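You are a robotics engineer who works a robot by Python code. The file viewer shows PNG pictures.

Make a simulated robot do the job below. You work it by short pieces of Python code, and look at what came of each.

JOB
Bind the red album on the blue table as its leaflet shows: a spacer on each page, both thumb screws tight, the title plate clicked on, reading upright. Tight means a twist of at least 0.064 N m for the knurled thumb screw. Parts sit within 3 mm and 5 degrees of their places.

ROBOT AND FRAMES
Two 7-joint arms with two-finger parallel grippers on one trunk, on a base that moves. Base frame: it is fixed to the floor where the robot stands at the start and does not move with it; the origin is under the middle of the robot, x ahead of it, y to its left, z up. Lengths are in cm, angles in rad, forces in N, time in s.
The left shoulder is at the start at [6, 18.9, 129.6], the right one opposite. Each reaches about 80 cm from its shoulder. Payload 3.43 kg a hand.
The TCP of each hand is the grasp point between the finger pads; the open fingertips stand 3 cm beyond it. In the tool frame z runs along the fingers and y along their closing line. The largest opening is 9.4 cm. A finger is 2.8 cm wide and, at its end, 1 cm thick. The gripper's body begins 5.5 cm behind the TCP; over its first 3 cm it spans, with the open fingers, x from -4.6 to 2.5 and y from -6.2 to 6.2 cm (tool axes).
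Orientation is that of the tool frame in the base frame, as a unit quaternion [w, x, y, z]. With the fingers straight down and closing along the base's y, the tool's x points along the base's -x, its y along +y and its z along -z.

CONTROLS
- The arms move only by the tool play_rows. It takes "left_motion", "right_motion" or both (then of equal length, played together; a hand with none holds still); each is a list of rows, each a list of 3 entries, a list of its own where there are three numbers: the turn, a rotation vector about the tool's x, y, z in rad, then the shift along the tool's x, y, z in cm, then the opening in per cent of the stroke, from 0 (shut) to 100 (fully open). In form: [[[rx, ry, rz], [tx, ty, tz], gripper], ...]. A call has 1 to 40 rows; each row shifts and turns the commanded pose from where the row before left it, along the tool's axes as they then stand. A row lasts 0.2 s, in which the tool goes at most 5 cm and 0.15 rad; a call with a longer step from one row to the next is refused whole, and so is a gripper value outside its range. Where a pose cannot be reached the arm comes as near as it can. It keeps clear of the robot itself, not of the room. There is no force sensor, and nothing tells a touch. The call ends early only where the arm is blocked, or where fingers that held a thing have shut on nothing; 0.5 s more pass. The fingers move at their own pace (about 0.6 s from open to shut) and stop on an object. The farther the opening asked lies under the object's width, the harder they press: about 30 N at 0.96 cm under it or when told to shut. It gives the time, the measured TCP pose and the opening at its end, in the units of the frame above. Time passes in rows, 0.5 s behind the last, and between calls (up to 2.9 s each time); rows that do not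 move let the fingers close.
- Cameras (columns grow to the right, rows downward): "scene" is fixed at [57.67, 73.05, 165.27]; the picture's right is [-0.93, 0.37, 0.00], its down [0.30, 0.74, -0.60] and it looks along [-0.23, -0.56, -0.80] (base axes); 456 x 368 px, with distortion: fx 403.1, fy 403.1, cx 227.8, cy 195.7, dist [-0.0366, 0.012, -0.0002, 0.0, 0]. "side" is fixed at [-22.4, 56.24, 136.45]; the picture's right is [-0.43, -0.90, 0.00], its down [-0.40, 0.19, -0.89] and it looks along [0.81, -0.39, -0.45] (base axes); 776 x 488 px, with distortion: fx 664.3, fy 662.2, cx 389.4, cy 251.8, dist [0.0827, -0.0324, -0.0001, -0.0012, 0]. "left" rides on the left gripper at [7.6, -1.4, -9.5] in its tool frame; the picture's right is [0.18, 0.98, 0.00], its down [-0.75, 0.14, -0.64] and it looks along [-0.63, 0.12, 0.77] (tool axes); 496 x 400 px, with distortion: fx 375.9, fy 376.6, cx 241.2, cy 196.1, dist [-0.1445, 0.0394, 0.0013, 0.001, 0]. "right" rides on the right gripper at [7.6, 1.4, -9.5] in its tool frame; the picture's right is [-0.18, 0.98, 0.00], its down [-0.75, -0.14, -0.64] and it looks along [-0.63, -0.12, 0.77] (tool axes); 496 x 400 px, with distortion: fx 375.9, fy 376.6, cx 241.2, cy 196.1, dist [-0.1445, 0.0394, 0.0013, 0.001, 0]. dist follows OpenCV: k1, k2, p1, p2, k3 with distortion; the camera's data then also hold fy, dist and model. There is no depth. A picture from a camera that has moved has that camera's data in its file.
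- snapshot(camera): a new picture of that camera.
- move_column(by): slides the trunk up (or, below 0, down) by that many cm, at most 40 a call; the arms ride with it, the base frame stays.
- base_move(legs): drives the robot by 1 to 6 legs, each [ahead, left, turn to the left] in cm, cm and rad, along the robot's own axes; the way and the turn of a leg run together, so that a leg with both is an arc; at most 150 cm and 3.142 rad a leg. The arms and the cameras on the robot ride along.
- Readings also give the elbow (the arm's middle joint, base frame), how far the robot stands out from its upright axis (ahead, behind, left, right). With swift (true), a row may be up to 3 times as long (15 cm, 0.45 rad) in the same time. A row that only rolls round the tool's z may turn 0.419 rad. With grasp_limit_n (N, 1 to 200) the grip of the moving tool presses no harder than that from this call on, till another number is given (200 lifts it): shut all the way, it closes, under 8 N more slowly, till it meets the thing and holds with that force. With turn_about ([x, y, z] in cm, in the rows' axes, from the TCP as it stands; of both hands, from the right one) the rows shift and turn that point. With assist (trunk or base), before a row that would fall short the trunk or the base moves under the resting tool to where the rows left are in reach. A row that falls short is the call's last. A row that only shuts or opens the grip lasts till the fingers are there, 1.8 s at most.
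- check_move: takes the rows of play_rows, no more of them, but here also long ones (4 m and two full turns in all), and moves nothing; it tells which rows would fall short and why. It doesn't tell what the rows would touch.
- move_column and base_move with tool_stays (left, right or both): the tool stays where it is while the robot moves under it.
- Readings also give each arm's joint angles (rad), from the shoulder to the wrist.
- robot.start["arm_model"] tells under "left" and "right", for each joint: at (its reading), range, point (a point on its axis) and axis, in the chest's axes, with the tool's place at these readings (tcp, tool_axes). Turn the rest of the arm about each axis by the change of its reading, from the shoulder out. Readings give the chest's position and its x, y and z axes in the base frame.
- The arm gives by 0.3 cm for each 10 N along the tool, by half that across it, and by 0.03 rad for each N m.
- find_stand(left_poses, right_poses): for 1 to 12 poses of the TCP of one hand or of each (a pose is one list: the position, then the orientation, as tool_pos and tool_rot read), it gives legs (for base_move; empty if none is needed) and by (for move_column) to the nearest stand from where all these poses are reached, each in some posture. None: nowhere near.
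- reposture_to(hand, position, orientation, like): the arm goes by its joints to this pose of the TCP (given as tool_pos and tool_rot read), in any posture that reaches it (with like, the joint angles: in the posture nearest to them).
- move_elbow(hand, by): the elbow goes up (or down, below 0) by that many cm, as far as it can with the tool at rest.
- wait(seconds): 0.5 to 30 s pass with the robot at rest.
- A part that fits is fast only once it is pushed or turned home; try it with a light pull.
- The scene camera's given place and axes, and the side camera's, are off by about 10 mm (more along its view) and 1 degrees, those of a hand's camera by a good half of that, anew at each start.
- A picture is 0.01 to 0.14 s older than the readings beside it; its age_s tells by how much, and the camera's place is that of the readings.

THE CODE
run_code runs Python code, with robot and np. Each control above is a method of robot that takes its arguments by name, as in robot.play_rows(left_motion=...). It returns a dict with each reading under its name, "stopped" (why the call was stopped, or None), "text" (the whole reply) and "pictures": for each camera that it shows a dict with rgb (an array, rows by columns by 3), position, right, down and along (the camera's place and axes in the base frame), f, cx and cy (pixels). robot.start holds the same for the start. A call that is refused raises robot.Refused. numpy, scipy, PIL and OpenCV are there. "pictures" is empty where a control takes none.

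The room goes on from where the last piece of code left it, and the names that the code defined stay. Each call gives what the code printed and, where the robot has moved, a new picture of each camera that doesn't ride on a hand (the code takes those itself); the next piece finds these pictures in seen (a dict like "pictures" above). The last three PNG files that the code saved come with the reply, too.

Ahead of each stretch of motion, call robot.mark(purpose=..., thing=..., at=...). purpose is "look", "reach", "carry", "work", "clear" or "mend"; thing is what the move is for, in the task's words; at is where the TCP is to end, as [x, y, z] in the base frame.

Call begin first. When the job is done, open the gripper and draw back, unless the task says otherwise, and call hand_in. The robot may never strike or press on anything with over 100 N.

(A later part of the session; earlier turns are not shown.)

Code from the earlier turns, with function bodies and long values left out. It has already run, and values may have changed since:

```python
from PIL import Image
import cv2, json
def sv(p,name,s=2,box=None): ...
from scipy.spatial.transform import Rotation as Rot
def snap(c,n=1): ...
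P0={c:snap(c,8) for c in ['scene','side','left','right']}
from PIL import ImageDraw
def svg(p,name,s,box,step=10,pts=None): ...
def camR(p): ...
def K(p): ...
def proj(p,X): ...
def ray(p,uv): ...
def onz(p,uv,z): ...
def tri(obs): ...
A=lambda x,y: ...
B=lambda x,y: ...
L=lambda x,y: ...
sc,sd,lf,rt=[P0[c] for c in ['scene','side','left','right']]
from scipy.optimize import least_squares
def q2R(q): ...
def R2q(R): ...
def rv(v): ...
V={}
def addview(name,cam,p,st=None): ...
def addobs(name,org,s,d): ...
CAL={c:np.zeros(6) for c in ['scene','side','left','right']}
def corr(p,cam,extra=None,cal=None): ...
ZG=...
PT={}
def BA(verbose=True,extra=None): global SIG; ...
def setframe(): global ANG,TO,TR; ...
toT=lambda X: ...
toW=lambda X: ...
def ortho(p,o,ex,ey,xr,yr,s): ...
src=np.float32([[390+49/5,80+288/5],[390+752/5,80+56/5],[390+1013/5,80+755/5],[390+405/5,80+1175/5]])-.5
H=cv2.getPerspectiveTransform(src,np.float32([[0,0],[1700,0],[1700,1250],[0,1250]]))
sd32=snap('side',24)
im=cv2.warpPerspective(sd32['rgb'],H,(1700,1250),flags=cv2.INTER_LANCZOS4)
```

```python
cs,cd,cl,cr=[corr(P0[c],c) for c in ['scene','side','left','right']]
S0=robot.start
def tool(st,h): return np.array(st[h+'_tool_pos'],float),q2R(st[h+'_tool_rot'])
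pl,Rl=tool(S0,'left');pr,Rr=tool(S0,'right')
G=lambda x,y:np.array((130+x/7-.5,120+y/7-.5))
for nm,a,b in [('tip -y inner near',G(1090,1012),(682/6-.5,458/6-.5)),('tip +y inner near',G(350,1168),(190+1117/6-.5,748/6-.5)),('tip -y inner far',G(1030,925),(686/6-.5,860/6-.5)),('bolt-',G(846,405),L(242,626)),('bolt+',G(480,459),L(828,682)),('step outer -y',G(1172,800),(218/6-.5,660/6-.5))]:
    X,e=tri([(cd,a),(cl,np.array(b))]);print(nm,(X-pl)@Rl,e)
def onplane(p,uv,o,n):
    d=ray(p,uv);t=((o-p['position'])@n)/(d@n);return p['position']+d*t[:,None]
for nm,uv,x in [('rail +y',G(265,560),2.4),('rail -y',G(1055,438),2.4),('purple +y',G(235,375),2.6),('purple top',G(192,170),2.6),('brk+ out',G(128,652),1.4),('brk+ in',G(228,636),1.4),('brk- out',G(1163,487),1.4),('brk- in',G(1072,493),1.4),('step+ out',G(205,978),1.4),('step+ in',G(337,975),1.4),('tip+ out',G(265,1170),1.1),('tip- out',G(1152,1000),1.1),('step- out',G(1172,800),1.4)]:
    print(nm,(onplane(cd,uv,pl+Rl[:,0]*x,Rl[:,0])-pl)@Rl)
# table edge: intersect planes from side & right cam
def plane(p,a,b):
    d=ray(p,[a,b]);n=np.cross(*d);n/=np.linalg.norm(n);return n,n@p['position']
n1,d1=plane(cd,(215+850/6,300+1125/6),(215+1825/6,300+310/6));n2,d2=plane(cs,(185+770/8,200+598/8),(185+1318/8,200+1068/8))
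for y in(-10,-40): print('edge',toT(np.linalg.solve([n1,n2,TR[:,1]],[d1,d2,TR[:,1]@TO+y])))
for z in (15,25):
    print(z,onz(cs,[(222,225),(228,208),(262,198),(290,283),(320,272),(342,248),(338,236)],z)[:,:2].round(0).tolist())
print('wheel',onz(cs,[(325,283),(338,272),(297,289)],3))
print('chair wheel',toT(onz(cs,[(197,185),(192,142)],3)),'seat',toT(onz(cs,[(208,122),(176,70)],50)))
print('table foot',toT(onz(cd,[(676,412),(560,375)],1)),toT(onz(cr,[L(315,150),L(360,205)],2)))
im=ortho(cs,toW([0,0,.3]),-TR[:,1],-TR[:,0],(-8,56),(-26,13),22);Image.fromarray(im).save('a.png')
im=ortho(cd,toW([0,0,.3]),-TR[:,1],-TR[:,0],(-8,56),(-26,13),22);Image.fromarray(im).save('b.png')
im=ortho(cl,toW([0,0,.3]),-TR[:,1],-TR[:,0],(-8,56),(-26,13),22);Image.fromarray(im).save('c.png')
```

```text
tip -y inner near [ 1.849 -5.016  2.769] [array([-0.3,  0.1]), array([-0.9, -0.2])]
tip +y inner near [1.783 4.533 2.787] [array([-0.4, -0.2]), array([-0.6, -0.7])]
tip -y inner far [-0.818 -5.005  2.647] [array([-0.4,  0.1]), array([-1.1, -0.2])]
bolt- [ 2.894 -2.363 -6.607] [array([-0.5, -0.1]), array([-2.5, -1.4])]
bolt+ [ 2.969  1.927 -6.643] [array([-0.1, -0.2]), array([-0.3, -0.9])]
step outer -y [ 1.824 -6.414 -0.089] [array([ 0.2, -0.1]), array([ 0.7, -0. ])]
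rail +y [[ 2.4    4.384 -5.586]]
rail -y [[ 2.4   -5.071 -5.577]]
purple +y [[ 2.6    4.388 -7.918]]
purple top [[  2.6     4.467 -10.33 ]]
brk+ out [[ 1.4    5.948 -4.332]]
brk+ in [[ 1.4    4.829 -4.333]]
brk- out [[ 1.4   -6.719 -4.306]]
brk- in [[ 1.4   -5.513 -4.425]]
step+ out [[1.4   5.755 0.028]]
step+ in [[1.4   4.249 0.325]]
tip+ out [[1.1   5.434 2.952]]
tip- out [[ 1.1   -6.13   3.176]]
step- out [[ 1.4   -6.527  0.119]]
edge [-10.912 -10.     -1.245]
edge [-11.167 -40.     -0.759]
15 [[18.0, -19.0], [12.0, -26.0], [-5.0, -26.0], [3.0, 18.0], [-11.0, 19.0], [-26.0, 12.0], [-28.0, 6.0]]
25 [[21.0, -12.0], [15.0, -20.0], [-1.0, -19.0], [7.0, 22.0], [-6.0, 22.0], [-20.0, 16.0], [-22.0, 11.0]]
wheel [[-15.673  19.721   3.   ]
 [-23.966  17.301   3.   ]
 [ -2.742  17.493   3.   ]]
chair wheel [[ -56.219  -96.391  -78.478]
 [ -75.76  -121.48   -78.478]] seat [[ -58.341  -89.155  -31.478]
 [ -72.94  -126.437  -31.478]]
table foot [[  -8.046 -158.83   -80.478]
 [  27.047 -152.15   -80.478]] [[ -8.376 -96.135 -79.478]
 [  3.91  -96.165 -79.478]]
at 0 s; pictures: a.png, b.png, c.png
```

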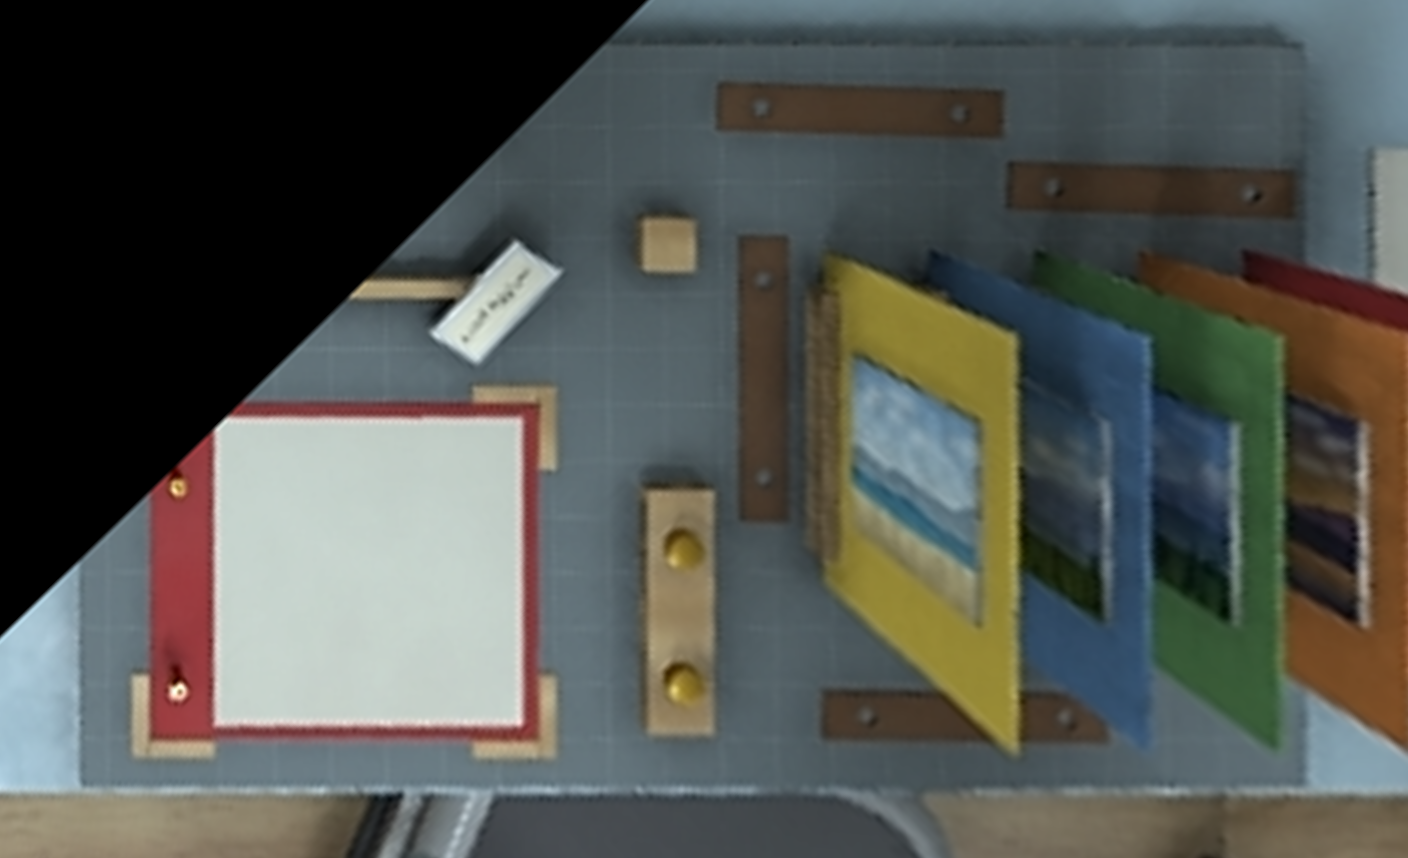

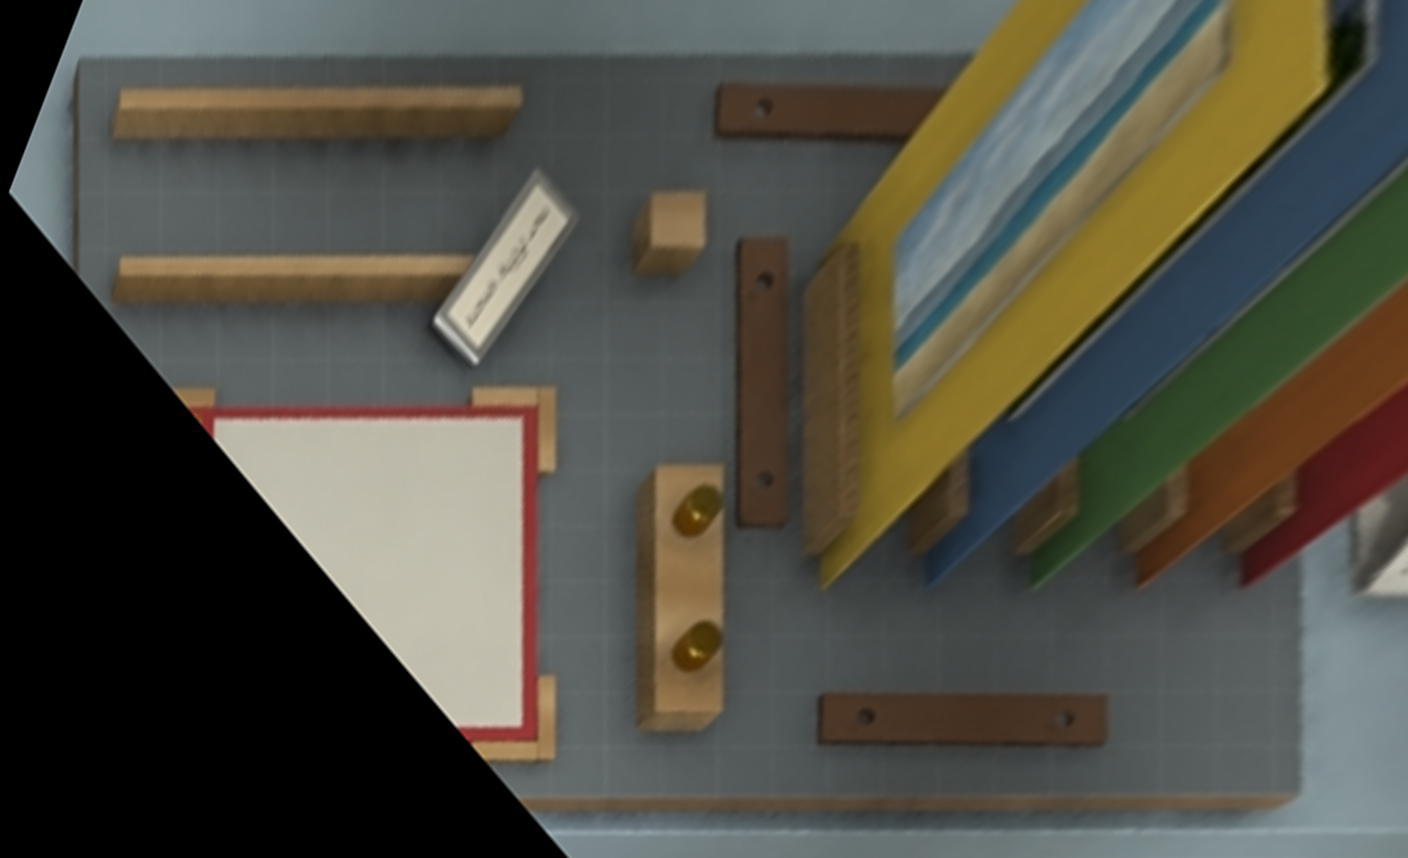

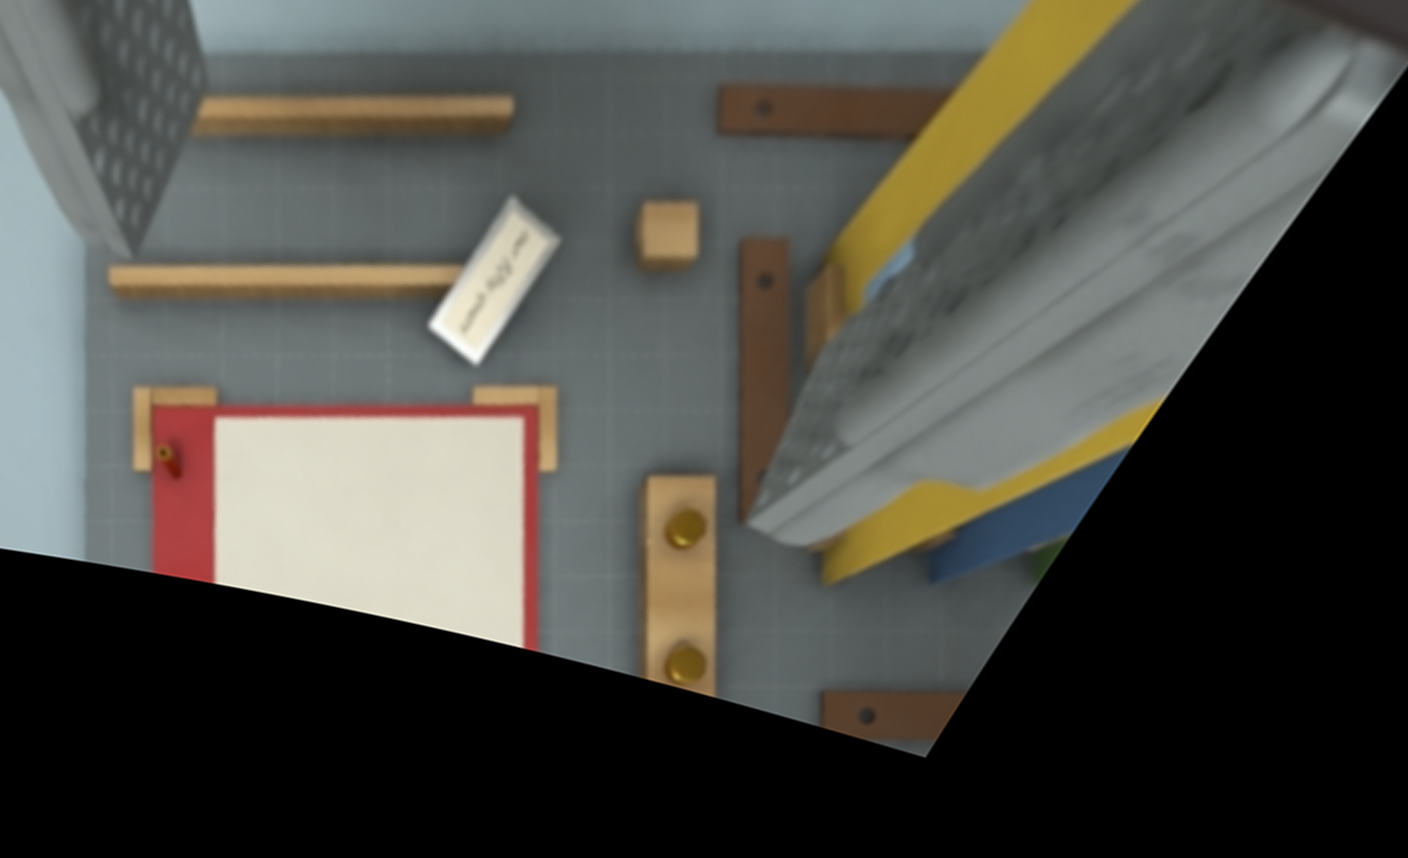

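```python
AM=robot.start['arm_model']
def rod(a,t):
    Kx=np.array([[0,-a[2],a[1]],[a[2],0,-a[0]],[-a[1],a[0],0]]);return np.eye(3)+np.sin(t)*Kx+(1-np.cos(t))*Kx@Kx
AMn={h:dict(at=np.array(m['at']),pt=np.array(m['point']),ax=np.array(m['axis'])/np.linalg.norm(m['axis'],axis=1,keepdims=True),tcp=np.array(m['tcp']),R=np.array(m['tool_axes']).T,rg=np.array(m['range'])) for h,m in AM.items()}
def fk(h,q):
    m=AMn[h];R=np.eye(3);t=np.zeros(3);pts=[];axs=[]
    for i in range(7):
        p=m['pt'][i];pts.append(R@p+t);axs.append(R@m['ax'][i])
        Ri=rod(m['ax'][i],q[i]-m['at'][i]);t=t+R@(p-Ri@p);R=R@Ri
    return R@m['tcp']+t,R@m['R'],np.array(pts),np.array(axs)
def logR(R): return Rot.from_matrix(R).as_rotvec()
def ik(h,p,R,q0,it=60,mar=0.05):
    rg=AMn[h]['rg'];q=np.array(q0,float)
    for k in range(it):
        pp,RR,pts,axs=fk(h,q);e=np.r_[(p-pp)/30,logR(R@RR.T)]
        if np.linalg.norm(e)<1e-4: break
        J=np.r_[np.cross(axs,pp-pts).T/30,axs.T];w=np.ones(7)
        for _ in range(3):
            Jw=J*w;dq=w*(Jw.T@np.linalg.solve(Jw@Jw.T+1e-3*np.eye(6),e))
            bad=((q<=rg[:,0]+mar+1e-6)&(dq<0))|((q>=rg[:,1]-mar-1e-6)&(dq>0))
            if not bad.any():break
            w[bad]=0
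        q=np.clip(q+dq*min(1,.4/max(1e-9,np.abs(dq).max())),rg[:,0]+mar,rg[:,1]-mar)
    return q,np.linalg.norm(e)*30
d2r=np.radians
def Rdown(az): # fingers down, tool x (camera side) at azimuth az in table frame
    x=np.array([np.cos(az),np.sin(az),0]);z=np.array([0,0,-1.]);return np.c_[x,np.cross(z,x),z]
def Rrack(phi,camup):
    z=np.array([np.cos(phi),0,-np.sin(phi)]);x=np.array([np.sin(phi),0,np.cos(phi)])*(1 if camup else -1);return np.c_[x,np.cross(z,x),z]
def tipP(t,R): return np.array(t,float)-3*R[:,2],R
def poses(phi,cu):
    Rr_=Rrack(phi,cu);Rp=rv([d2r(90-12),0,0])@Rr_
    return dict(Y=tipP([2.7,-29.5,15.6],Rr_),Red=tipP([2.7,-48.8,15.6],Rr_),Gup=tipP([2.7,-39,35],Rr_),Gout=tipP([-14,-39,19],Rr_),place=tipP([-4.3,-14.2,4.5],Rp),
     post=tipP([0,0,.5],Rdown(np.pi)),S2=tipP([-6.6,-36,0],Rdown(np.pi/2)),S1=tipP([14.6,-26.8,0],Rdown(np.pi)),S3=tipP([21,-28,0],Rdown(np.pi/2)),S4=tipP([17.4,-41,0],Rdown(np.pi/2)),plate=tipP([12.5,-14.3,1],Rdown(d2r(143))))
def study(h,stand,hd,zc,ps):
    Rb=rv([0,0,hd]);o=np.array([stand[0],stand[1],zc-TO[2]])
    for k,(p,R) in ps.items():
        q,e=ik(h,Rb.T@(p-o),Rb.T@R,[0,.5,.6,1.5,0,.3,0])
        _,_,pts,_=fk(h,q)
        print(k.ljust(6),round(e,2),q.round(2),'wrist(chest)',pts[5].round(0),'elbow',pts[3].round(0))
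for st,hd,zc in [((-44,-14),0,122),((-46,-12),d2r(15),122)]:
    print(st,hd,zc);study('right',st,hd,zc,poses(d2r(45),False))
print('left');study('left',(-44,-52),0,122,poses(d2r(45),False))
def wp(p,R): return list(toW(p))+R2q(TR@R)
ps=poses(d2r(45),False)
print(robot.find_stand(right_poses=[wp(*v) for k,v in ps.items() if k!='Gout'])['text'])
print(robot.find_stand(left_poses=[wp(*v) for k,v in ps.items() if k!='Gout'])['text'])
```

```text
(-44, -14) 0 122
Y      0.0 [-0.15  0.11  1.11  1.81  0.17 -0.67 -0.03] wrist(chest) [ 30. -16.  -8.] elbow [ 23. -17.  18.]
Red    0.0 [ 0.58  0.3   0.89  1.77 -0.7  -0.64  0.16] wrist(chest) [ 30. -35.  -8.] elbow [ 23. -30.  18.]
Gup    0.0 [ 0.24 -0.26  0.61  2.08  1.86  0.17 -2.03] wrist(chest) [ 30. -25.  11.] elbow [ 10. -20.  29.]
Gout   0.0 [ 0.67 -0.24  1.15  2.4  -0.58 -0.93 -0.14] wrist(chest) [ 13. -25.  -5.] elbow [ 14. -26.  22.]
place  13.71 [-0.24  0.59  1.61  0.77  2.49  0.91 -1.59] wrist(chest) [ 33. -13. -25.] elbow [ 25. -14.   1.]
post   0.0 [-0.71  1.21  0.36  0.89 -0.    0.68  0.71] wrist(chest) [ 44.  14. -17.] elbow [29.  1.  2.]
S2     0.0 [ 0.09  0.63  0.94  1.47 -0.01  0.11  1.49] wrist(chest) [ 37. -22. -17.] elbow [ 31. -21.   9.]
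S1     0.0 [-0.12  1.35  0.26  0.72 -0.    0.8   0.12] wrist(chest) [ 59. -13. -17.] elbow [ 37. -15.  -1.]
S3     2.81 [-0.08  1.53  0.15  0.5  -0.    0.91  1.66] wrist(chest) [ 61. -14. -17.] elbow [ 37. -16.  -4.]
S4     0.43 [ 0.14  1.68 -0.22  0.76 -0.    0.91  1.43] wrist(chest) [ 61. -27. -17.] elbow [ 38. -24.  -3.]
plate  0.0 [-0.35  1.37  0.24  0.67 -0.    0.86  1.  ] wrist(chest) [ 57.  -0. -16.] elbow [35. -8. -1.]
(-46, -12) 0.2617993877991494 122
Y      0.0 [ 0.29 -0.07  1.29  1.81 -0.03 -0.67  0.  ] wrist(chest) [ 26. -25.  -8.] elbow [ 20. -23.  18.]
Red    0.0 [ 1.01  0.34  0.85  1.78 -0.89 -0.67  0.19] wrist(chest) [ 21. -44.  -8.] elbow [ 17. -37.  18.]
Gup    0.0 [ 0.7   0.09 -0.04  2.5  -1.16 -0.33  0.81] wrist(chest) [ 24. -34.  11.] elbow [ 10. -23.  32.]
Gout   0.0 [ 1.39 -0.17  1.1   2.37 -1.   -0.86 -0.2 ] wrist(chest) [  8. -30.  -5.] elbow [  8. -31.  22.]
place  15.65 [ 0.22  0.43  1.61  1.01  2.28  0.91 -1.61] wrist(chest) [ 30. -25. -22.] elbow [ 25. -23.   4.]
post   0.0 [-0.42  1.02  0.52  1.1  -0.    0.51  0.69] wrist(chest) [ 48.  -0. -17.] elbow [33. -7.  5.]
S2     0.0 [ 0.51  0.6   0.95  1.54 -0.04  0.05  1.36] wrist(chest) [ 32. -33. -17.] elbow [ 28. -31.  10.]
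S1     0.0 [ 0.22  1.2   0.38  0.9  -0.    0.66  0.04] wrist(chest) [ 55. -30. -17.] elbow [ 36. -26.   2.]
S3     0.73 [ 0.25  1.61 -0.08  0.69 -0.    0.91  1.59] wrist(chest) [ 60. -33. -17.] elbow [ 37. -27.  -3.]
S4     0.0 [ 0.49  1.42  0.22  0.63 -0.    0.87  1.35] wrist(chest) [ 54. -44. -17.] elbow [ 34. -34.  -2.]
plate  0.0 [-0.03  1.17  0.4   0.91 -0.    0.67  0.94] wrist(chest) [ 56. -17. -16.] elbow [ 36. -18.   3.]
left
Y      0.0 [ 0.15  0.1   1.11  1.8  -0.18 -0.66  0.03] wrist(chest) [30. 22. -8.] elbow [23. 21. 18.]
Red    0.0 [-0.57  0.3   0.9   1.77  0.68 -0.65 -0.15] wrist(chest) [30.  3. -8.] elbow [23.  7. 18.]
Gup    0.0 [-0.23 -0.26  0.61  2.08 -1.89  0.17  2.06] wrist(chest) [30. 13. 11.] elbow [10. 18. 29.]
Gout   0.0 [-0.65 -0.24  1.16  2.4   0.56 -0.94  0.14] wrist(chest) [13. 13. -5.] elbow [15. 12. 22.]
place  13.68 [ 0.25  0.6   1.61  0.76 -2.51  0.91  1.59] wrist(chest) [ 33.  26. -25.] elbow [25. 24.  1.]
post   0.0 [ 0.72  1.21  0.36  0.88  0.    0.69 -0.72] wrist(chest) [ 44.  52. -17.] elbow [29. 39.  2.]
S2     0.0 [-0.09  0.63  0.94  1.46  0.01  0.11 -1.5 ] wrist(chest) [ 37.  16. -17.] elbow [31. 17.  9.]
S1     0.0 [ 0.12  1.36  0.26  0.72  0.    0.81 -0.12] wrist(chest) [ 59.  25. -17.] elbow [37. 23. -1.]
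S3     2.84 [ 0.09  1.53  0.15  0.5   0.    0.91 -1.66] wrist(chest) [ 61.  24. -17.] elbow [37. 21. -4.]
S4     0.42 [-0.14  1.68 -0.22  0.76  0.    0.91 -1.43] wrist(chest) [ 61.  11. -17.] elbow [38. 14. -3.]
plate  0.0 [ 0.36  1.38  0.24  0.67  0.    0.86 -1.01] wrist(chest) [ 57.  38. -16.] elbow [35. 30. -1.]
legs: [[7.5, 45.0, 0.0], [0.0, 0.0, 0.524]]
by: 0.0
legs: [[0.0, 22.5, 0.0], [0.0, 0.0, -0.524]]
by: -20.0
at 0 s; pictures: scene, side
```

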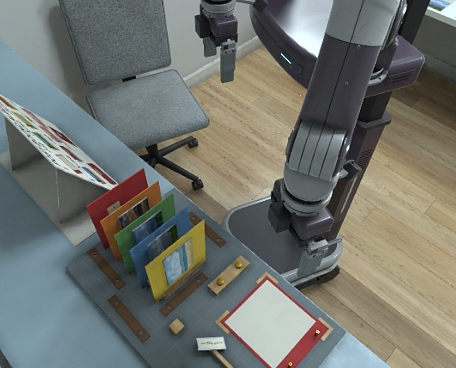

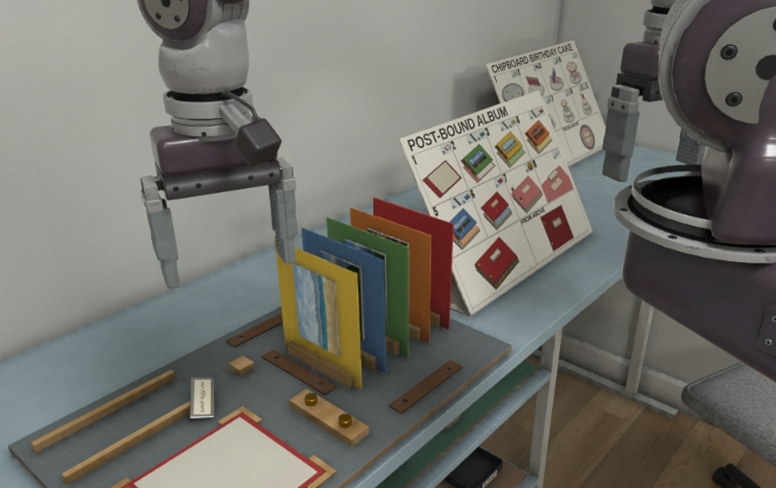

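```python
def mkrows(p0,R0,path):
    rows=[];p,R=np.array(p0,float),R0
    for (p1,R1,g) in path:
        rows.append([[float(v) for v in logR(R.T@R1)],[float(v) for v in R.T@(p1-p)],float(np.clip(g/9.4*100,0,100))]);p,R=p1,R1
    return rows
def virt(stand,hd,zc):
    Rb=rv([0,0,hd]);o=np.array([stand[0],stand[1],zc-TO[2]]);c=np.array(S0['chest position'])
    return lambda p,R:(Rb.T@(p-o)+c,Rb.T@R)
def test(stand,hd,zc,seq):
    f=virt(stand,hd,zc)
    r=robot.check_move(right_motion=mkrows(pr,Rr,[f(*s)+(2.5,) for s in seq]))
    print(stand,round(hd,2),zc,r['text'])
    return r
for phi in (45,):
  ps=poses(d2r(phi),False)
  up=(ps['place'][0]+[0,0,18],ps['place'][1])
  for st,zc in [((-44.5,-10),122),((-44.5,-10),129),((-39.5,-12),122),((-39.5,-12),129)]:
    r=test(st,0,zc,[ps['Y'],ps['Gup'],up,ps['place']])
    f=virt(st,0,zc);p,R=f(*ps['place']);print(ik('right',p-np.array(S0['chest position']),R,[0,1.3,1.,1.2,.8,-1.6,1.5]))
    test(st,0,zc,[ps['post'],ps['S1'],ps['S3'],ps['S4']])
print(r.keys())
```

```text
(-44.5, -10) 0 122 right hand would fall short: row 1, 2, 3, 4 (row 1: joint 2, 5 at its end (1 is at the shoulder); short by 4.5 cm and 0.122 rad; another posture of the arm reaches the last pose; with assist the robot looks for a place from which the rows are in reach)
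(array([ 0.082,  1.157,  1.089,  1.283, -0.85 , -1.678,  1.13 ]), np.float64(1.089217214658683e-05))
(-44.5, -10) 0 122 right hand would fall short: row 3, 4 (row 3: joint 6 at its end (1 is at the shoulder); short by 3.6 cm and 0.803 rad; no clear posture reaches the last pose from here; it does with the base 10.0 cm ahead and 0.0 to the left; it does with the tool turned by [0.0, -0.262, 0.0] rad about the base axes; with assist the robot looks for a place from which the rows are in reach)
(-44.5, -10) 0 129 right hand would fall short: row 1, 2, 3, 4 (row 1: joint 3, 5, 7 at its end (1 is at the shoulder); short by 6.1 cm and 0.157 rad; another posture of the arm reaches the last pose; with assist the robot looks for a place from which the rows are in reach)
(array([ 0.082,  1.481,  0.957,  1.042, -0.847, -1.646,  1.167]), np.float64(1.5167309505535197e-05))
(-44.5, -10) 0 129 right hand would fall short: row 3, 4 (row 3: joint 6 at its end (1 is at the shoulder); short by 5.5 cm and 1.274 rad; no clear posture reaches the last pose from here; it does with the base 10.0 cm ahead and 0.0 to the left; it does with the tool turned by [0.0, -0.524, 0.0] rad about the base axes; with assist the robot looks for a place from which the rows are in reach)
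(-39.5, -12) 0 122 right hand would fall short: row 1, 2, 3, 4 (row 1: joint 2, 5, 7 at its end (1 is at the shoulder); short by 2.7 cm and 0.105 rad; another posture of the arm reaches the last pose; with assist the robot looks for a place from which the rows are in reach)
(array([-0.044,  1.098,  1.322,  1.199, -0.74 , -1.778,  1.103]), np.float64(0.0012558318741450467))
(-39.5, -12) 0 122 every row is in reach
(-39.5, -12) 0 129 right hand would fall short: row 1, 2, 3, 4 (row 1: joint 2, 3, 7 at its end (1 is at the shoulder); short by 4.5 cm and 0.14 rad; another posture of the arm reaches the last pose; with assist the robot looks for a place from which the rows are in reach)
(array([-0.043,  1.47 ,  1.113,  1.006, -0.737, -1.756,  1.123]), np.float64(0.0012099134540702842))
(-39.5, -12) 0 129 right hand would fall short: row 3 (row 3: joint 6 at its end (1 is at the shoulder); short by 0.6 cm and 0.087 rad; another posture of the arm reaches the last pose; with assist the robot looks for a place from which the rows are in reach)
dict_keys(['stopped', 'text', 'right hand would fall short', 'pictures'])
at 0 s; pictures: scene, side
```

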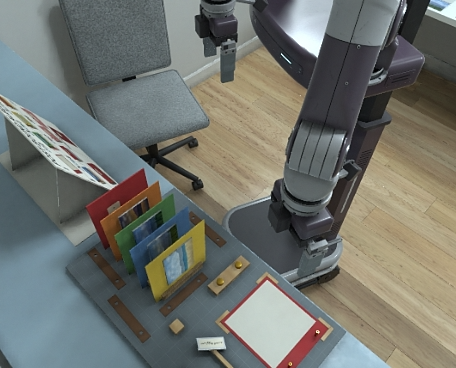

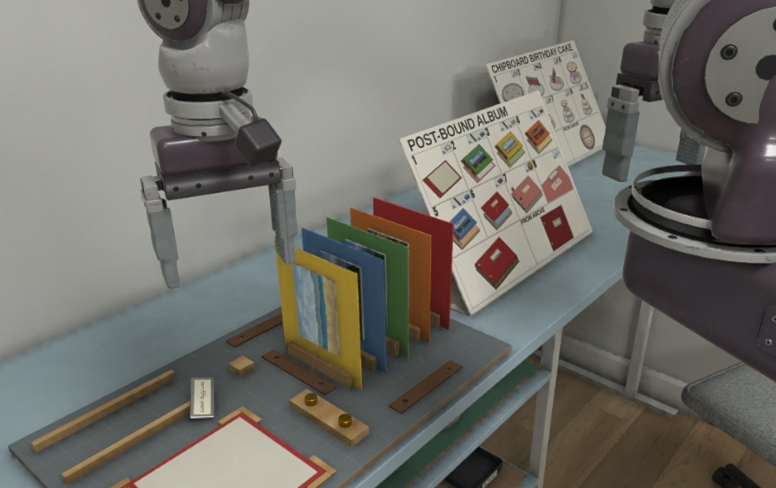

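```python
def tiles(items,name,r=20,s=8,cols=4,marks=None,gain=True):
    # items: (p,(u,v),label); each tile centred on integer pixel
    n=len(items);W=2*r*s;im=Image.new('RGB',(W*min(n,cols),W*((n+cols-1)//cols)));d=ImageDraw.Draw(im);info=[]
    for i,(p,uv,lab) in enumerate(items):
        u,v=int(round(uv[0])),int(round(uv[1]));c=np.array(Image.fromarray(p['rgb']).crop((u-r,v-r,u+r,v+r))).astype(float)
        if gain: c=c*min(3,235/max(1,np.percentile(c,99.5)))
        t=Image.fromarray(np.clip(c,0,255).astype(np.uint8)).resize((W,W),Image.BICUBIC);ox,oy=W*(i%cols),W*(i//cols);im.paste(t,(ox,oy))
        x=ox+(uv[0]-(u-r)+.5)*s;y=oy+(uv[1]-(v-r)+.5)*s
        d.line([(x-4,y),(x+4,y)],fill=(255,0,255));d.line([(x,y-4),(x,y+4)],fill=(255,0,255));d.text((ox+4,oy+4),f'{lab} +({x:.0f},{y:.0f})',fill=(255,255,0));d.rectangle([ox,oy,ox+W,oy+W],outline=(0,0,0))
        info.append((u-r-ox/s,v-r-oy/s))
    im.save(name)
    def back(x,y):
        o=info[int(y//W)*cols+int(x//W)];return np.array([o[0]+x/s-.5,o[1]+y/s-.5])
    return back
bl=tiles([(lf,(113,76),'+-'),(lf,(114,143),'--'),(lf,(376,124),'++'),(lf,(350,182),'-+'),(lf,(121,313),'b-'),(lf,(414,341),'b+')],'a.png',r=24,cols=3)
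br=tiles([(rt,(99,139),'+-'),(rt,(124,196),'--'),(rt,(364,93),'++'),(rt,(363,158),'-+'),(rt,(50,370),'b-'),(rt,(345,349),'b+'),(rt,(478,331),'b++')],'b.png',r=24,cols=4)
it=[(sd32,proj(cd,pl+Rl@[sx*1.35,sy*4.72,3])[0],f'L{sx}{sy}') for sx in(1,-1) for sy in(-1,1)]+[(sd32,proj(cd,pr+Rr@[sx*1.35,sy*4.72,3])[0],f'R{sx}{sy}') for sx in(1,-1) for sy in(-1,1)]
bs=tiles(it,'c.png',r=16,s=12)
```

```text
at 0 s; pictures: a.png, b.png, c.png
```

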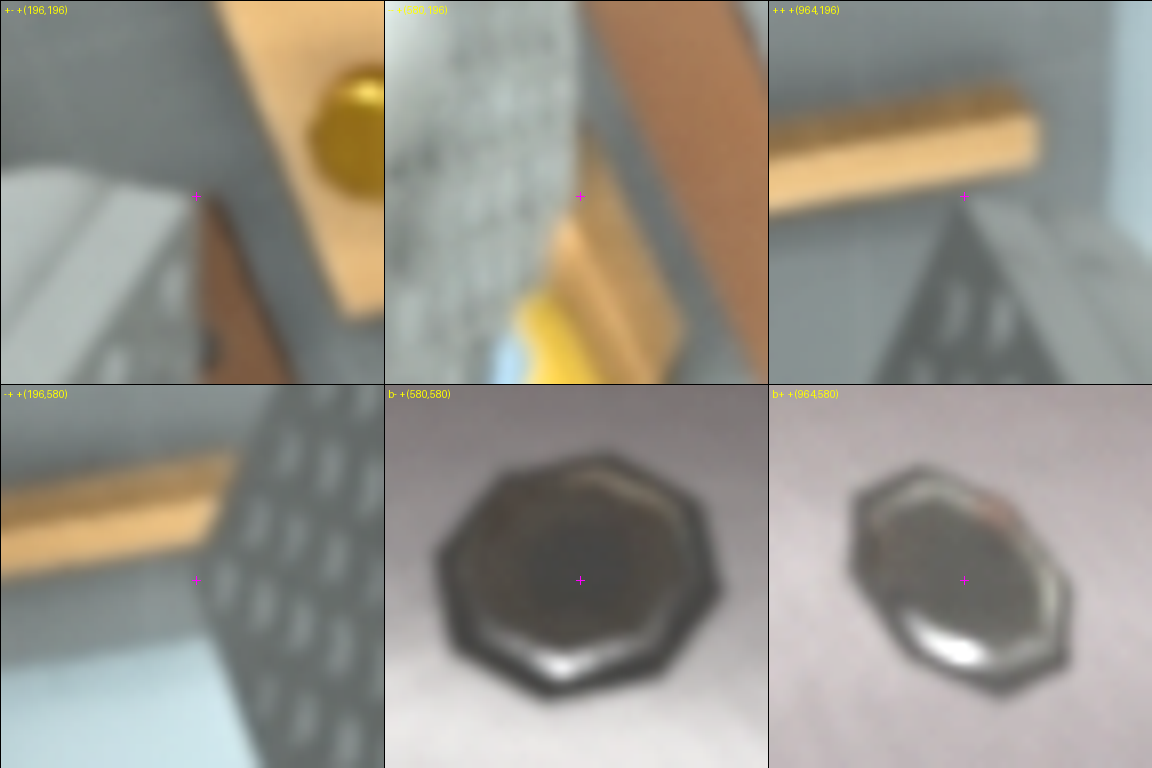

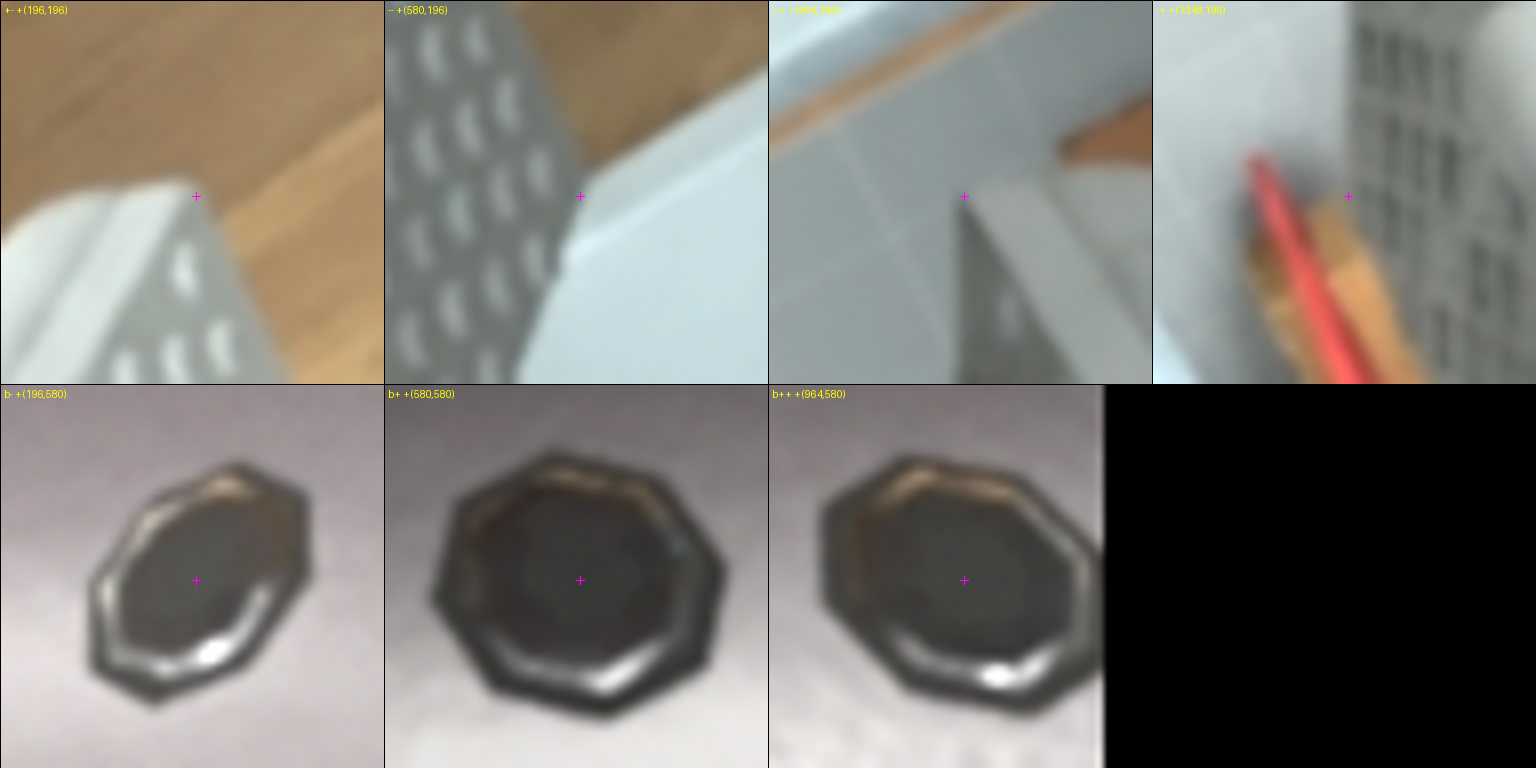

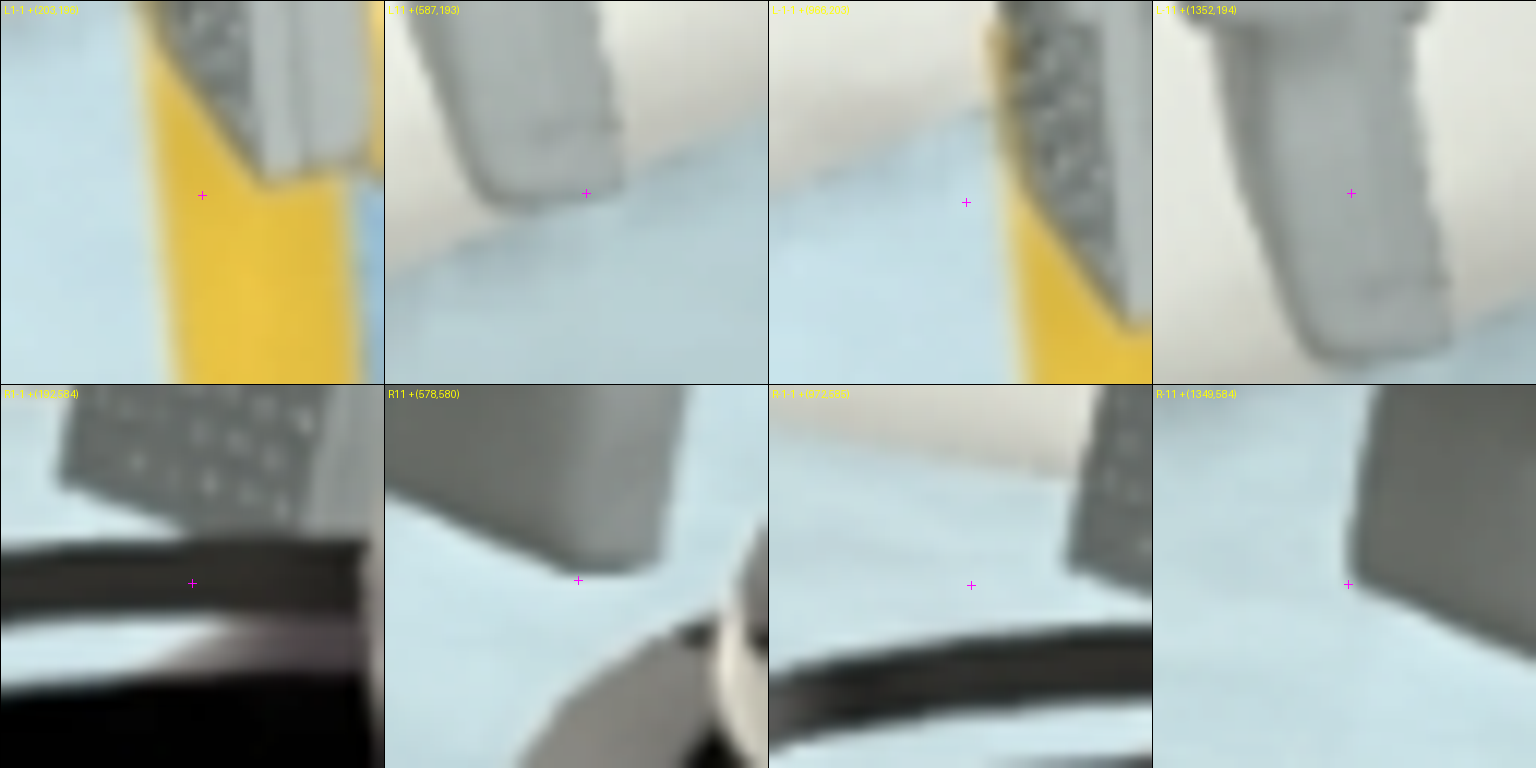

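```python
def orth(R): U,S,Vt=np.linalg.svd(R); return U@Vt
MNT={}
for h,s in(('left',-1),('right',1)):
    rr=np.array([-s*.1837,.983,0]);al=np.array([-.6304,-s*.1178,.7672]);MNT[h]=(np.array([7.61,s*1.43,-9.5]),orth(np.c_[rr,np.cross(al,rr),al]))
def toolc(p,h):
    R=camR(p)@MNT[h][1].T;return p['position']-R@MNT[h][0],R
def incam(h,cal=None,rgb=None):
    q=dict(P0[h]);q['position']=MNT[h][0];q['right'],q['down'],q['along']=MNT[h][1].T
    if rgb is not None:q['rgb']=rgb
    return corr(q,h,cal=cal)
# gripper features: (camera picture, cam name, tool pose or None, kind, sx, sy, gap, uv)
GF=[]
for sx,sy,uv in[(1,-1,bl(198,194)),(-1,-1,bl(580,190)),(1,1,bl(962,194)),(-1,1,bl(190,576))]:GF.append((None,'left',None,'tip',sx,sy,9.4,uv))
for sy,uv in[(-1,bl(578,576)),(1,bl(961,581))]:GF.append((None,'left',None,'bolt',1,sy,0,uv))
for sx,sy,uv in[(1,-1,br(193,180)),(-1,-1,br(590,176)),(1,1,br(960,188))]:GF.append((None,'right',None,'tip',sx,sy,9.4,uv))
for sy,uv in[(-1,br(199,585)),(1,br(579,585))]:GF.append((None,'right',None,'bolt',1,sy,0,uv))
tl,tr_=toolc(lf,'left'),toolc(rt,'right')
for t,sx,sy,uv in[(tl,1,-1,bs(265,188)),(tl,1,1,bs(628,192)),(tl,-1,-1,bs(1025,192)),(tr_,1,1,bs(660,566)),(tr_,-1,-1,bs(1063,568))]:GF.append((sd,'side',t,'tip',sx,sy,9.4,uv))
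for sy,uv in[(-1,G(846,405)),(1,G(480,459))]:GF.append((sd,'side',tl,'bolt',1,sy,0,uv))
GP=np.array([1.35,0.03,3.0,2.45,2.15,-6.5])
def BA(verbose=True):
    global GP,SIG
    names=sorted({k for v in V.values() for k in v['obs']})
    cams=list(CAL); hv=[n for n in V if V[n]['cam'] in('left','right')]
    X0=[]
    for k in names:
        if k in PT: X0.append(PT[k]); continue
        o=[(corr(v['p'],v['cam']),v['obs'][k]) for v in V.values() if k in v['obs']]
        X0.append(tri(o)[0] if len(o)>1 else onz(o[0][0],o[0][1],82)[0])
    X0=np.array(X0)
    x0=np.r_[np.concatenate([CAL[c] for c in cams]),GP,np.concatenate([V[n].get('ex',np.zeros(6)) for n in hv]),np.ravel(X0)]
    idx={k:i for i,k in enumerate(names)}
    def unpack(x): return {c:x[6*i:6*i+6] for i,c in enumerate(cams)},x[24:30],{n:x[30+6*i:36+6*i] for i,n in enumerate(hv)},x[30+6*len(hv):].reshape(-1,3)
    def res(x,det=False):
        cal,gp,ex,X=unpack(x); r=[];D={}
        for n,v in V.items():
            ks=list(v['obs'])
            if not ks: continue
            e=proj(corr(v['p'],v['cam'],ex.get(n),cal[v['cam']]),X[[idx[k] for k in ks]])-np.array([v['obs'][k] for k in ks])
            r.append(e.ravel()/(0.3 if v['cam'] in('scene','side') else 0.45));D[n]=dict(zip(ks,e))
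        D['grip']={};ic={h:incam(h,cal[h]) for h in('left','right')}
        for i,(p,c,t,kind,sx,sy,g,uv) in enumerate(GF):
            Y=np.array([sx*gp[0],sy*(g/2+gp[1]),gp[2]]) if kind=='tip' else np.array([gp[3],sy*gp[4],gp[5]])
            e=(proj(ic[c],Y) if p is None else proj(corr(p,c,cal=cal[c]),t[0]+t[1]@Y))[0]-uv
            r.append(e/(1.5 if kind=='bolt' and p is None else .8));D['grip'][f'{c}{kind}{sx}{sy}']=e
        if det: return D
        r.append((gp-[1.35,0.03,3.0,2.45,2.15,-6.5])/[.08,.05,.04,.15,.3,.3])
        for c in cams:
            r.append(cal[c]/(np.array([.7,.7,1.2,.014,.014,.014]) if c in('scene','side') else np.array([.35,.35,.5,.007,.007,.007])))
        for n in hv: r.append(ex[n]/np.array([.05,.05,.05,.002,.002,.002]))
        for g in ZG.values():
            z=X[[idx[k] for k in g if k in idx],2]
            if len(z): r.append((z-z.mean())/0.02)
        r.append((X-X0).ravel()/50)
        return np.concatenate(r)
    s=least_squares(res,x0,loss='soft_l1',f_scale=2.5,x_scale='jac',max_nfev=25)
    cal,GP,ex,X=unpack(s.x)
    for c in cams: CAL[c]=cal[c]
    for k in names: PT[k]=X[idx[k]]
    for n in hv: V[n]['ex']=ex[n]
    D=res(s.x,True)
    sig=np.sqrt(np.diag(np.linalg.inv(s.jac.T@s.jac))); sc_,_,_,sX=unpack(sig)
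    SIG={k:sX[idx[k]] for k in names}
    if verbose:
        for c in cams: print(c,cal[c][:3],np.degrees(cal[c][3:]),'+-',sc_[c][:3],np.degrees(sc_[c][3:]))
        for n in D: print(n,'rms',np.sqrt(np.mean(np.square(list(D[n].values())))).round(2),{k:e.round(1) for k,e in D[n].items() if np.abs(e).max()>1.0},ex.get(n,''))
        print('GP',GP,'sig post',SIG['pF'])
    setframe()
import time; t0=time.time(); BA(); print(time.time()-t0)
```

```text
scene [ 0.22  -0.166 -1.439] [ 0.286  1.381 -0.278] +- [0.422 0.227 0.255] [0.143 0.236 0.175]
side [-0.42  -0.216  0.147] [ 0.254 -0.241  0.108] +- [0.196 0.136 0.136] [0.113 0.156 0.07 ]
left [-0.075  0.228  0.673] [-0.258  0.24  -0.481] +- [0.034 0.05  0.074] [0.176 0.14  0.119]
right [ 0.28  -0.168  0.771] [ 0.377  0.12  -0.149] +- [0.035 0.053 0.075] [0.19  0.144 0.131]
sc rms 0.13 {} 
sd rms 0.12 {} 
l0 rms 0.17 {} [ 0.001 -0.002 -0.001 -0.    -0.     0.   ]
r0 rms 0.42 {} [ 0.012  0.004  0.012 -0.     0.    -0.001]
grip rms 0.24 {} 
GP [ 1.368  0.069  2.995  2.443  2.147 -6.403] sig post [0.116 0.101 0.177]
23.28303013613751 [32.186 57.143 81.241]
3.6930017471313477
at 0 s; pictures: none, as the robot has not moved
```

```python
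def plan(p0,R0,g0,keys,v=4.5,w=0.14):
    # keys: dicts p,R,(g),(v),(w),(b blend rows at the key's end),(n min rows)
    segs=[];p,R,g=p0,R0,g0
    for k in keys:
        p1=np.array(k.get('p',p),float);R1=k.get('R',R);g1=k.get('g',g);om=logR(R1@R.T)
        T=max(np.linalg.norm(p1-p)/k.get('v',v),np.linalg.norm(om)/k.get('w',w),k.get('n',1))
        segs.append((p1-p,om,g1-g,T,k.get('b',2.)));p,R,g=p1,R1,g1
    Ts=[s[3] for s in segs];b=[min(1.5,Ts[0])]+[max(1e-3,min(s[4],Ts[i],Ts[i+1] if i+1<len(Ts) else 1.5)) for i,s in enumerate(segs)]
    tk=b[0]/2+np.r_[0,np.cumsum(Ts)];Tend=tk[-1]+b[-1]/2;N=int(np.ceil(Tend-1e-6))
    def ramp(t,bb): return 0 if t<=-bb/2 else t if t>=bb/2 else (t+bb/2)**2/(2*bb)
    out=[]
    for t in np.linspace(0,Tend,N+1)[1:]:
        p,R,g=np.array(p0,float),R0,g0
        for i,(dp,om,dg,T,_) in enumerate(segs):
            s=(ramp(t-tk[i],b[i])-ramp(t-tk[i+1],b[i+1]))/T
            p=p+s*dp;R=rv(s*om)@R;g=g+s*dg
        out.append((p,R,g))
    return out
def Kt(t,R,**kw): return dict(p=np.array(t,float)-3*R[:,2],R=R,**kw)  # key by fingertip position
def Rpl(a,e): return rv([0,0,a])@Rrack(e,False)
def thin(path,n=40):
    if len(path)<=n: return path
    return [path[int(round(i))] for i in np.linspace(0,len(path)-1,n+1)[1:]]
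def vtest(stand,zc,keys,name=''):
    f=virt(stand,0,zc);o=np.array([stand[0],stand[1],zc-TO[2]])
    p0=pr-np.array(S0['chest position'])+o
    r=robot.check_move(right_motion=mkrows(p0,Rr,thin(plan(p0,Rr,9.4,keys))))
    print(name,stand,zc,r['text'][:230])
PHI=d2r(45);RK=Rrack(PHI,False)
def Rroll(deg): return rv([d2r(deg),0,0])@RK
def pagekeys(y,sy,lift):
    a=np.arctan2(y-sy,28)
    return [Kt([-4,y,23],Rpl(a,d2r(80)),g=2.6),Kt([-3,y,22],Rpl(a/2,d2r(55))),Kt([-1.5,y,19.8],RK),Kt([2.7,y,15.6],RK,b=0),Kt([2.7,y,15.6+lift],RK),Kt([-2,-22,22],Rroll(50)),Kt([-4.3,-14.2,9],Rroll(78)),Kt([-4.3,-14.2,4],Rroll(77))]
for st,zc in [((-39.5,-12),122),((-39.5,-12),126),((-39.5,-12),129.4),((-45,-12),126)]:
    vtest(st,zc,pagekeys(-39,st[1]-19,18.5),'green')
    vtest(st,zc,pagekeys(-48.8,st[1]-19,5),'red')
    vtest(st,zc,[Kt([-6.6,-36,0],Rdown(np.pi/2),g=3),Kt([0,0,.5],Rdown(np.pi)),Kt([21,-29,20],Rdown(np.pi/2)),Kt([21,-29,0],Rdown(np.pi/2),b=0),Kt([17.4,-41,0],Rdown(np.pi/2))],'spacers')
```

```text
green (-39.5, -12) 122 right hand would fall short: row 24, 25, 26, 27, 28 (row 24: joint 2, 6 at its end (1 is at the shoulder); short by 3.3 cm and 0.122 rad; another posture of the arm reaches the last pose; with assist the robot looks for a place fr
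red (-39.5, -12) 122 right hand would fall short: row 13, 25, 26, 27, 28, 29 (row 13: joint 2 at its end (1 is at the shoulder); short by 0.4 cm and 0.105 rad; another posture of the arm reaches the last pose; with assist the robot looks for a place f
spacers (-39.5, -12) 122 right hand would fall short: row 32 (row 32: joint 6 at its end (1 is at the shoulder); short by 1.9 cm and 0.087 rad; another posture of the arm reaches the last pose; with assist the robot looks for a place from which the rows a
green (-39.5, -12) 126 every row is in reach
red (-39.5, -12) 126 right hand would fall short: row 25, 26, 27, 28, 29 (row 25: joint 2, 6 at its end (1 is at the shoulder); short by 3.5 cm and 0.14 rad; another posture of the arm reaches the last pose; with assist the robot looks for a place fro
spacers (-39.5, -12) 126 every row is in reach
green (-39.5, -12) 129.4 every row is in reach
red (-39.5, -12) 129.4 right hand would fall short: row 24, 25, 26, 27, 28, 29 (row 24: joint 3, 6 at its end (1 is at the shoulder); short by 3.0 cm and 0.105 rad; another posture of the arm reaches the last pose; with assist the robot looks for a plac
spacers (-39.5, -12) 129.4 every row is in reach
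green (-45, -12) 126 every row is in reach
red (-45, -12) 126 right hand would fall short: row 25, 26, 27, 28, 29 (row 25: joint 3, 6 at its end (1 is at the shoulder); short by 1.1 cm and 0.052 rad; another posture of the arm reaches the last pose; with assist the robot looks for a place fr
spacers (-45, -12) 126 right hand would fall short: row 30, 31, 32, 33, 34, 35, 36, 37, 38, 39, 40 (row 30: joint 6 at its end (1 is at the shoulder); short by 3.4 cm and 0.122 rad; no clear posture reaches the last pose from here; it does with the base
at 0 s; pictures: scene, side
```

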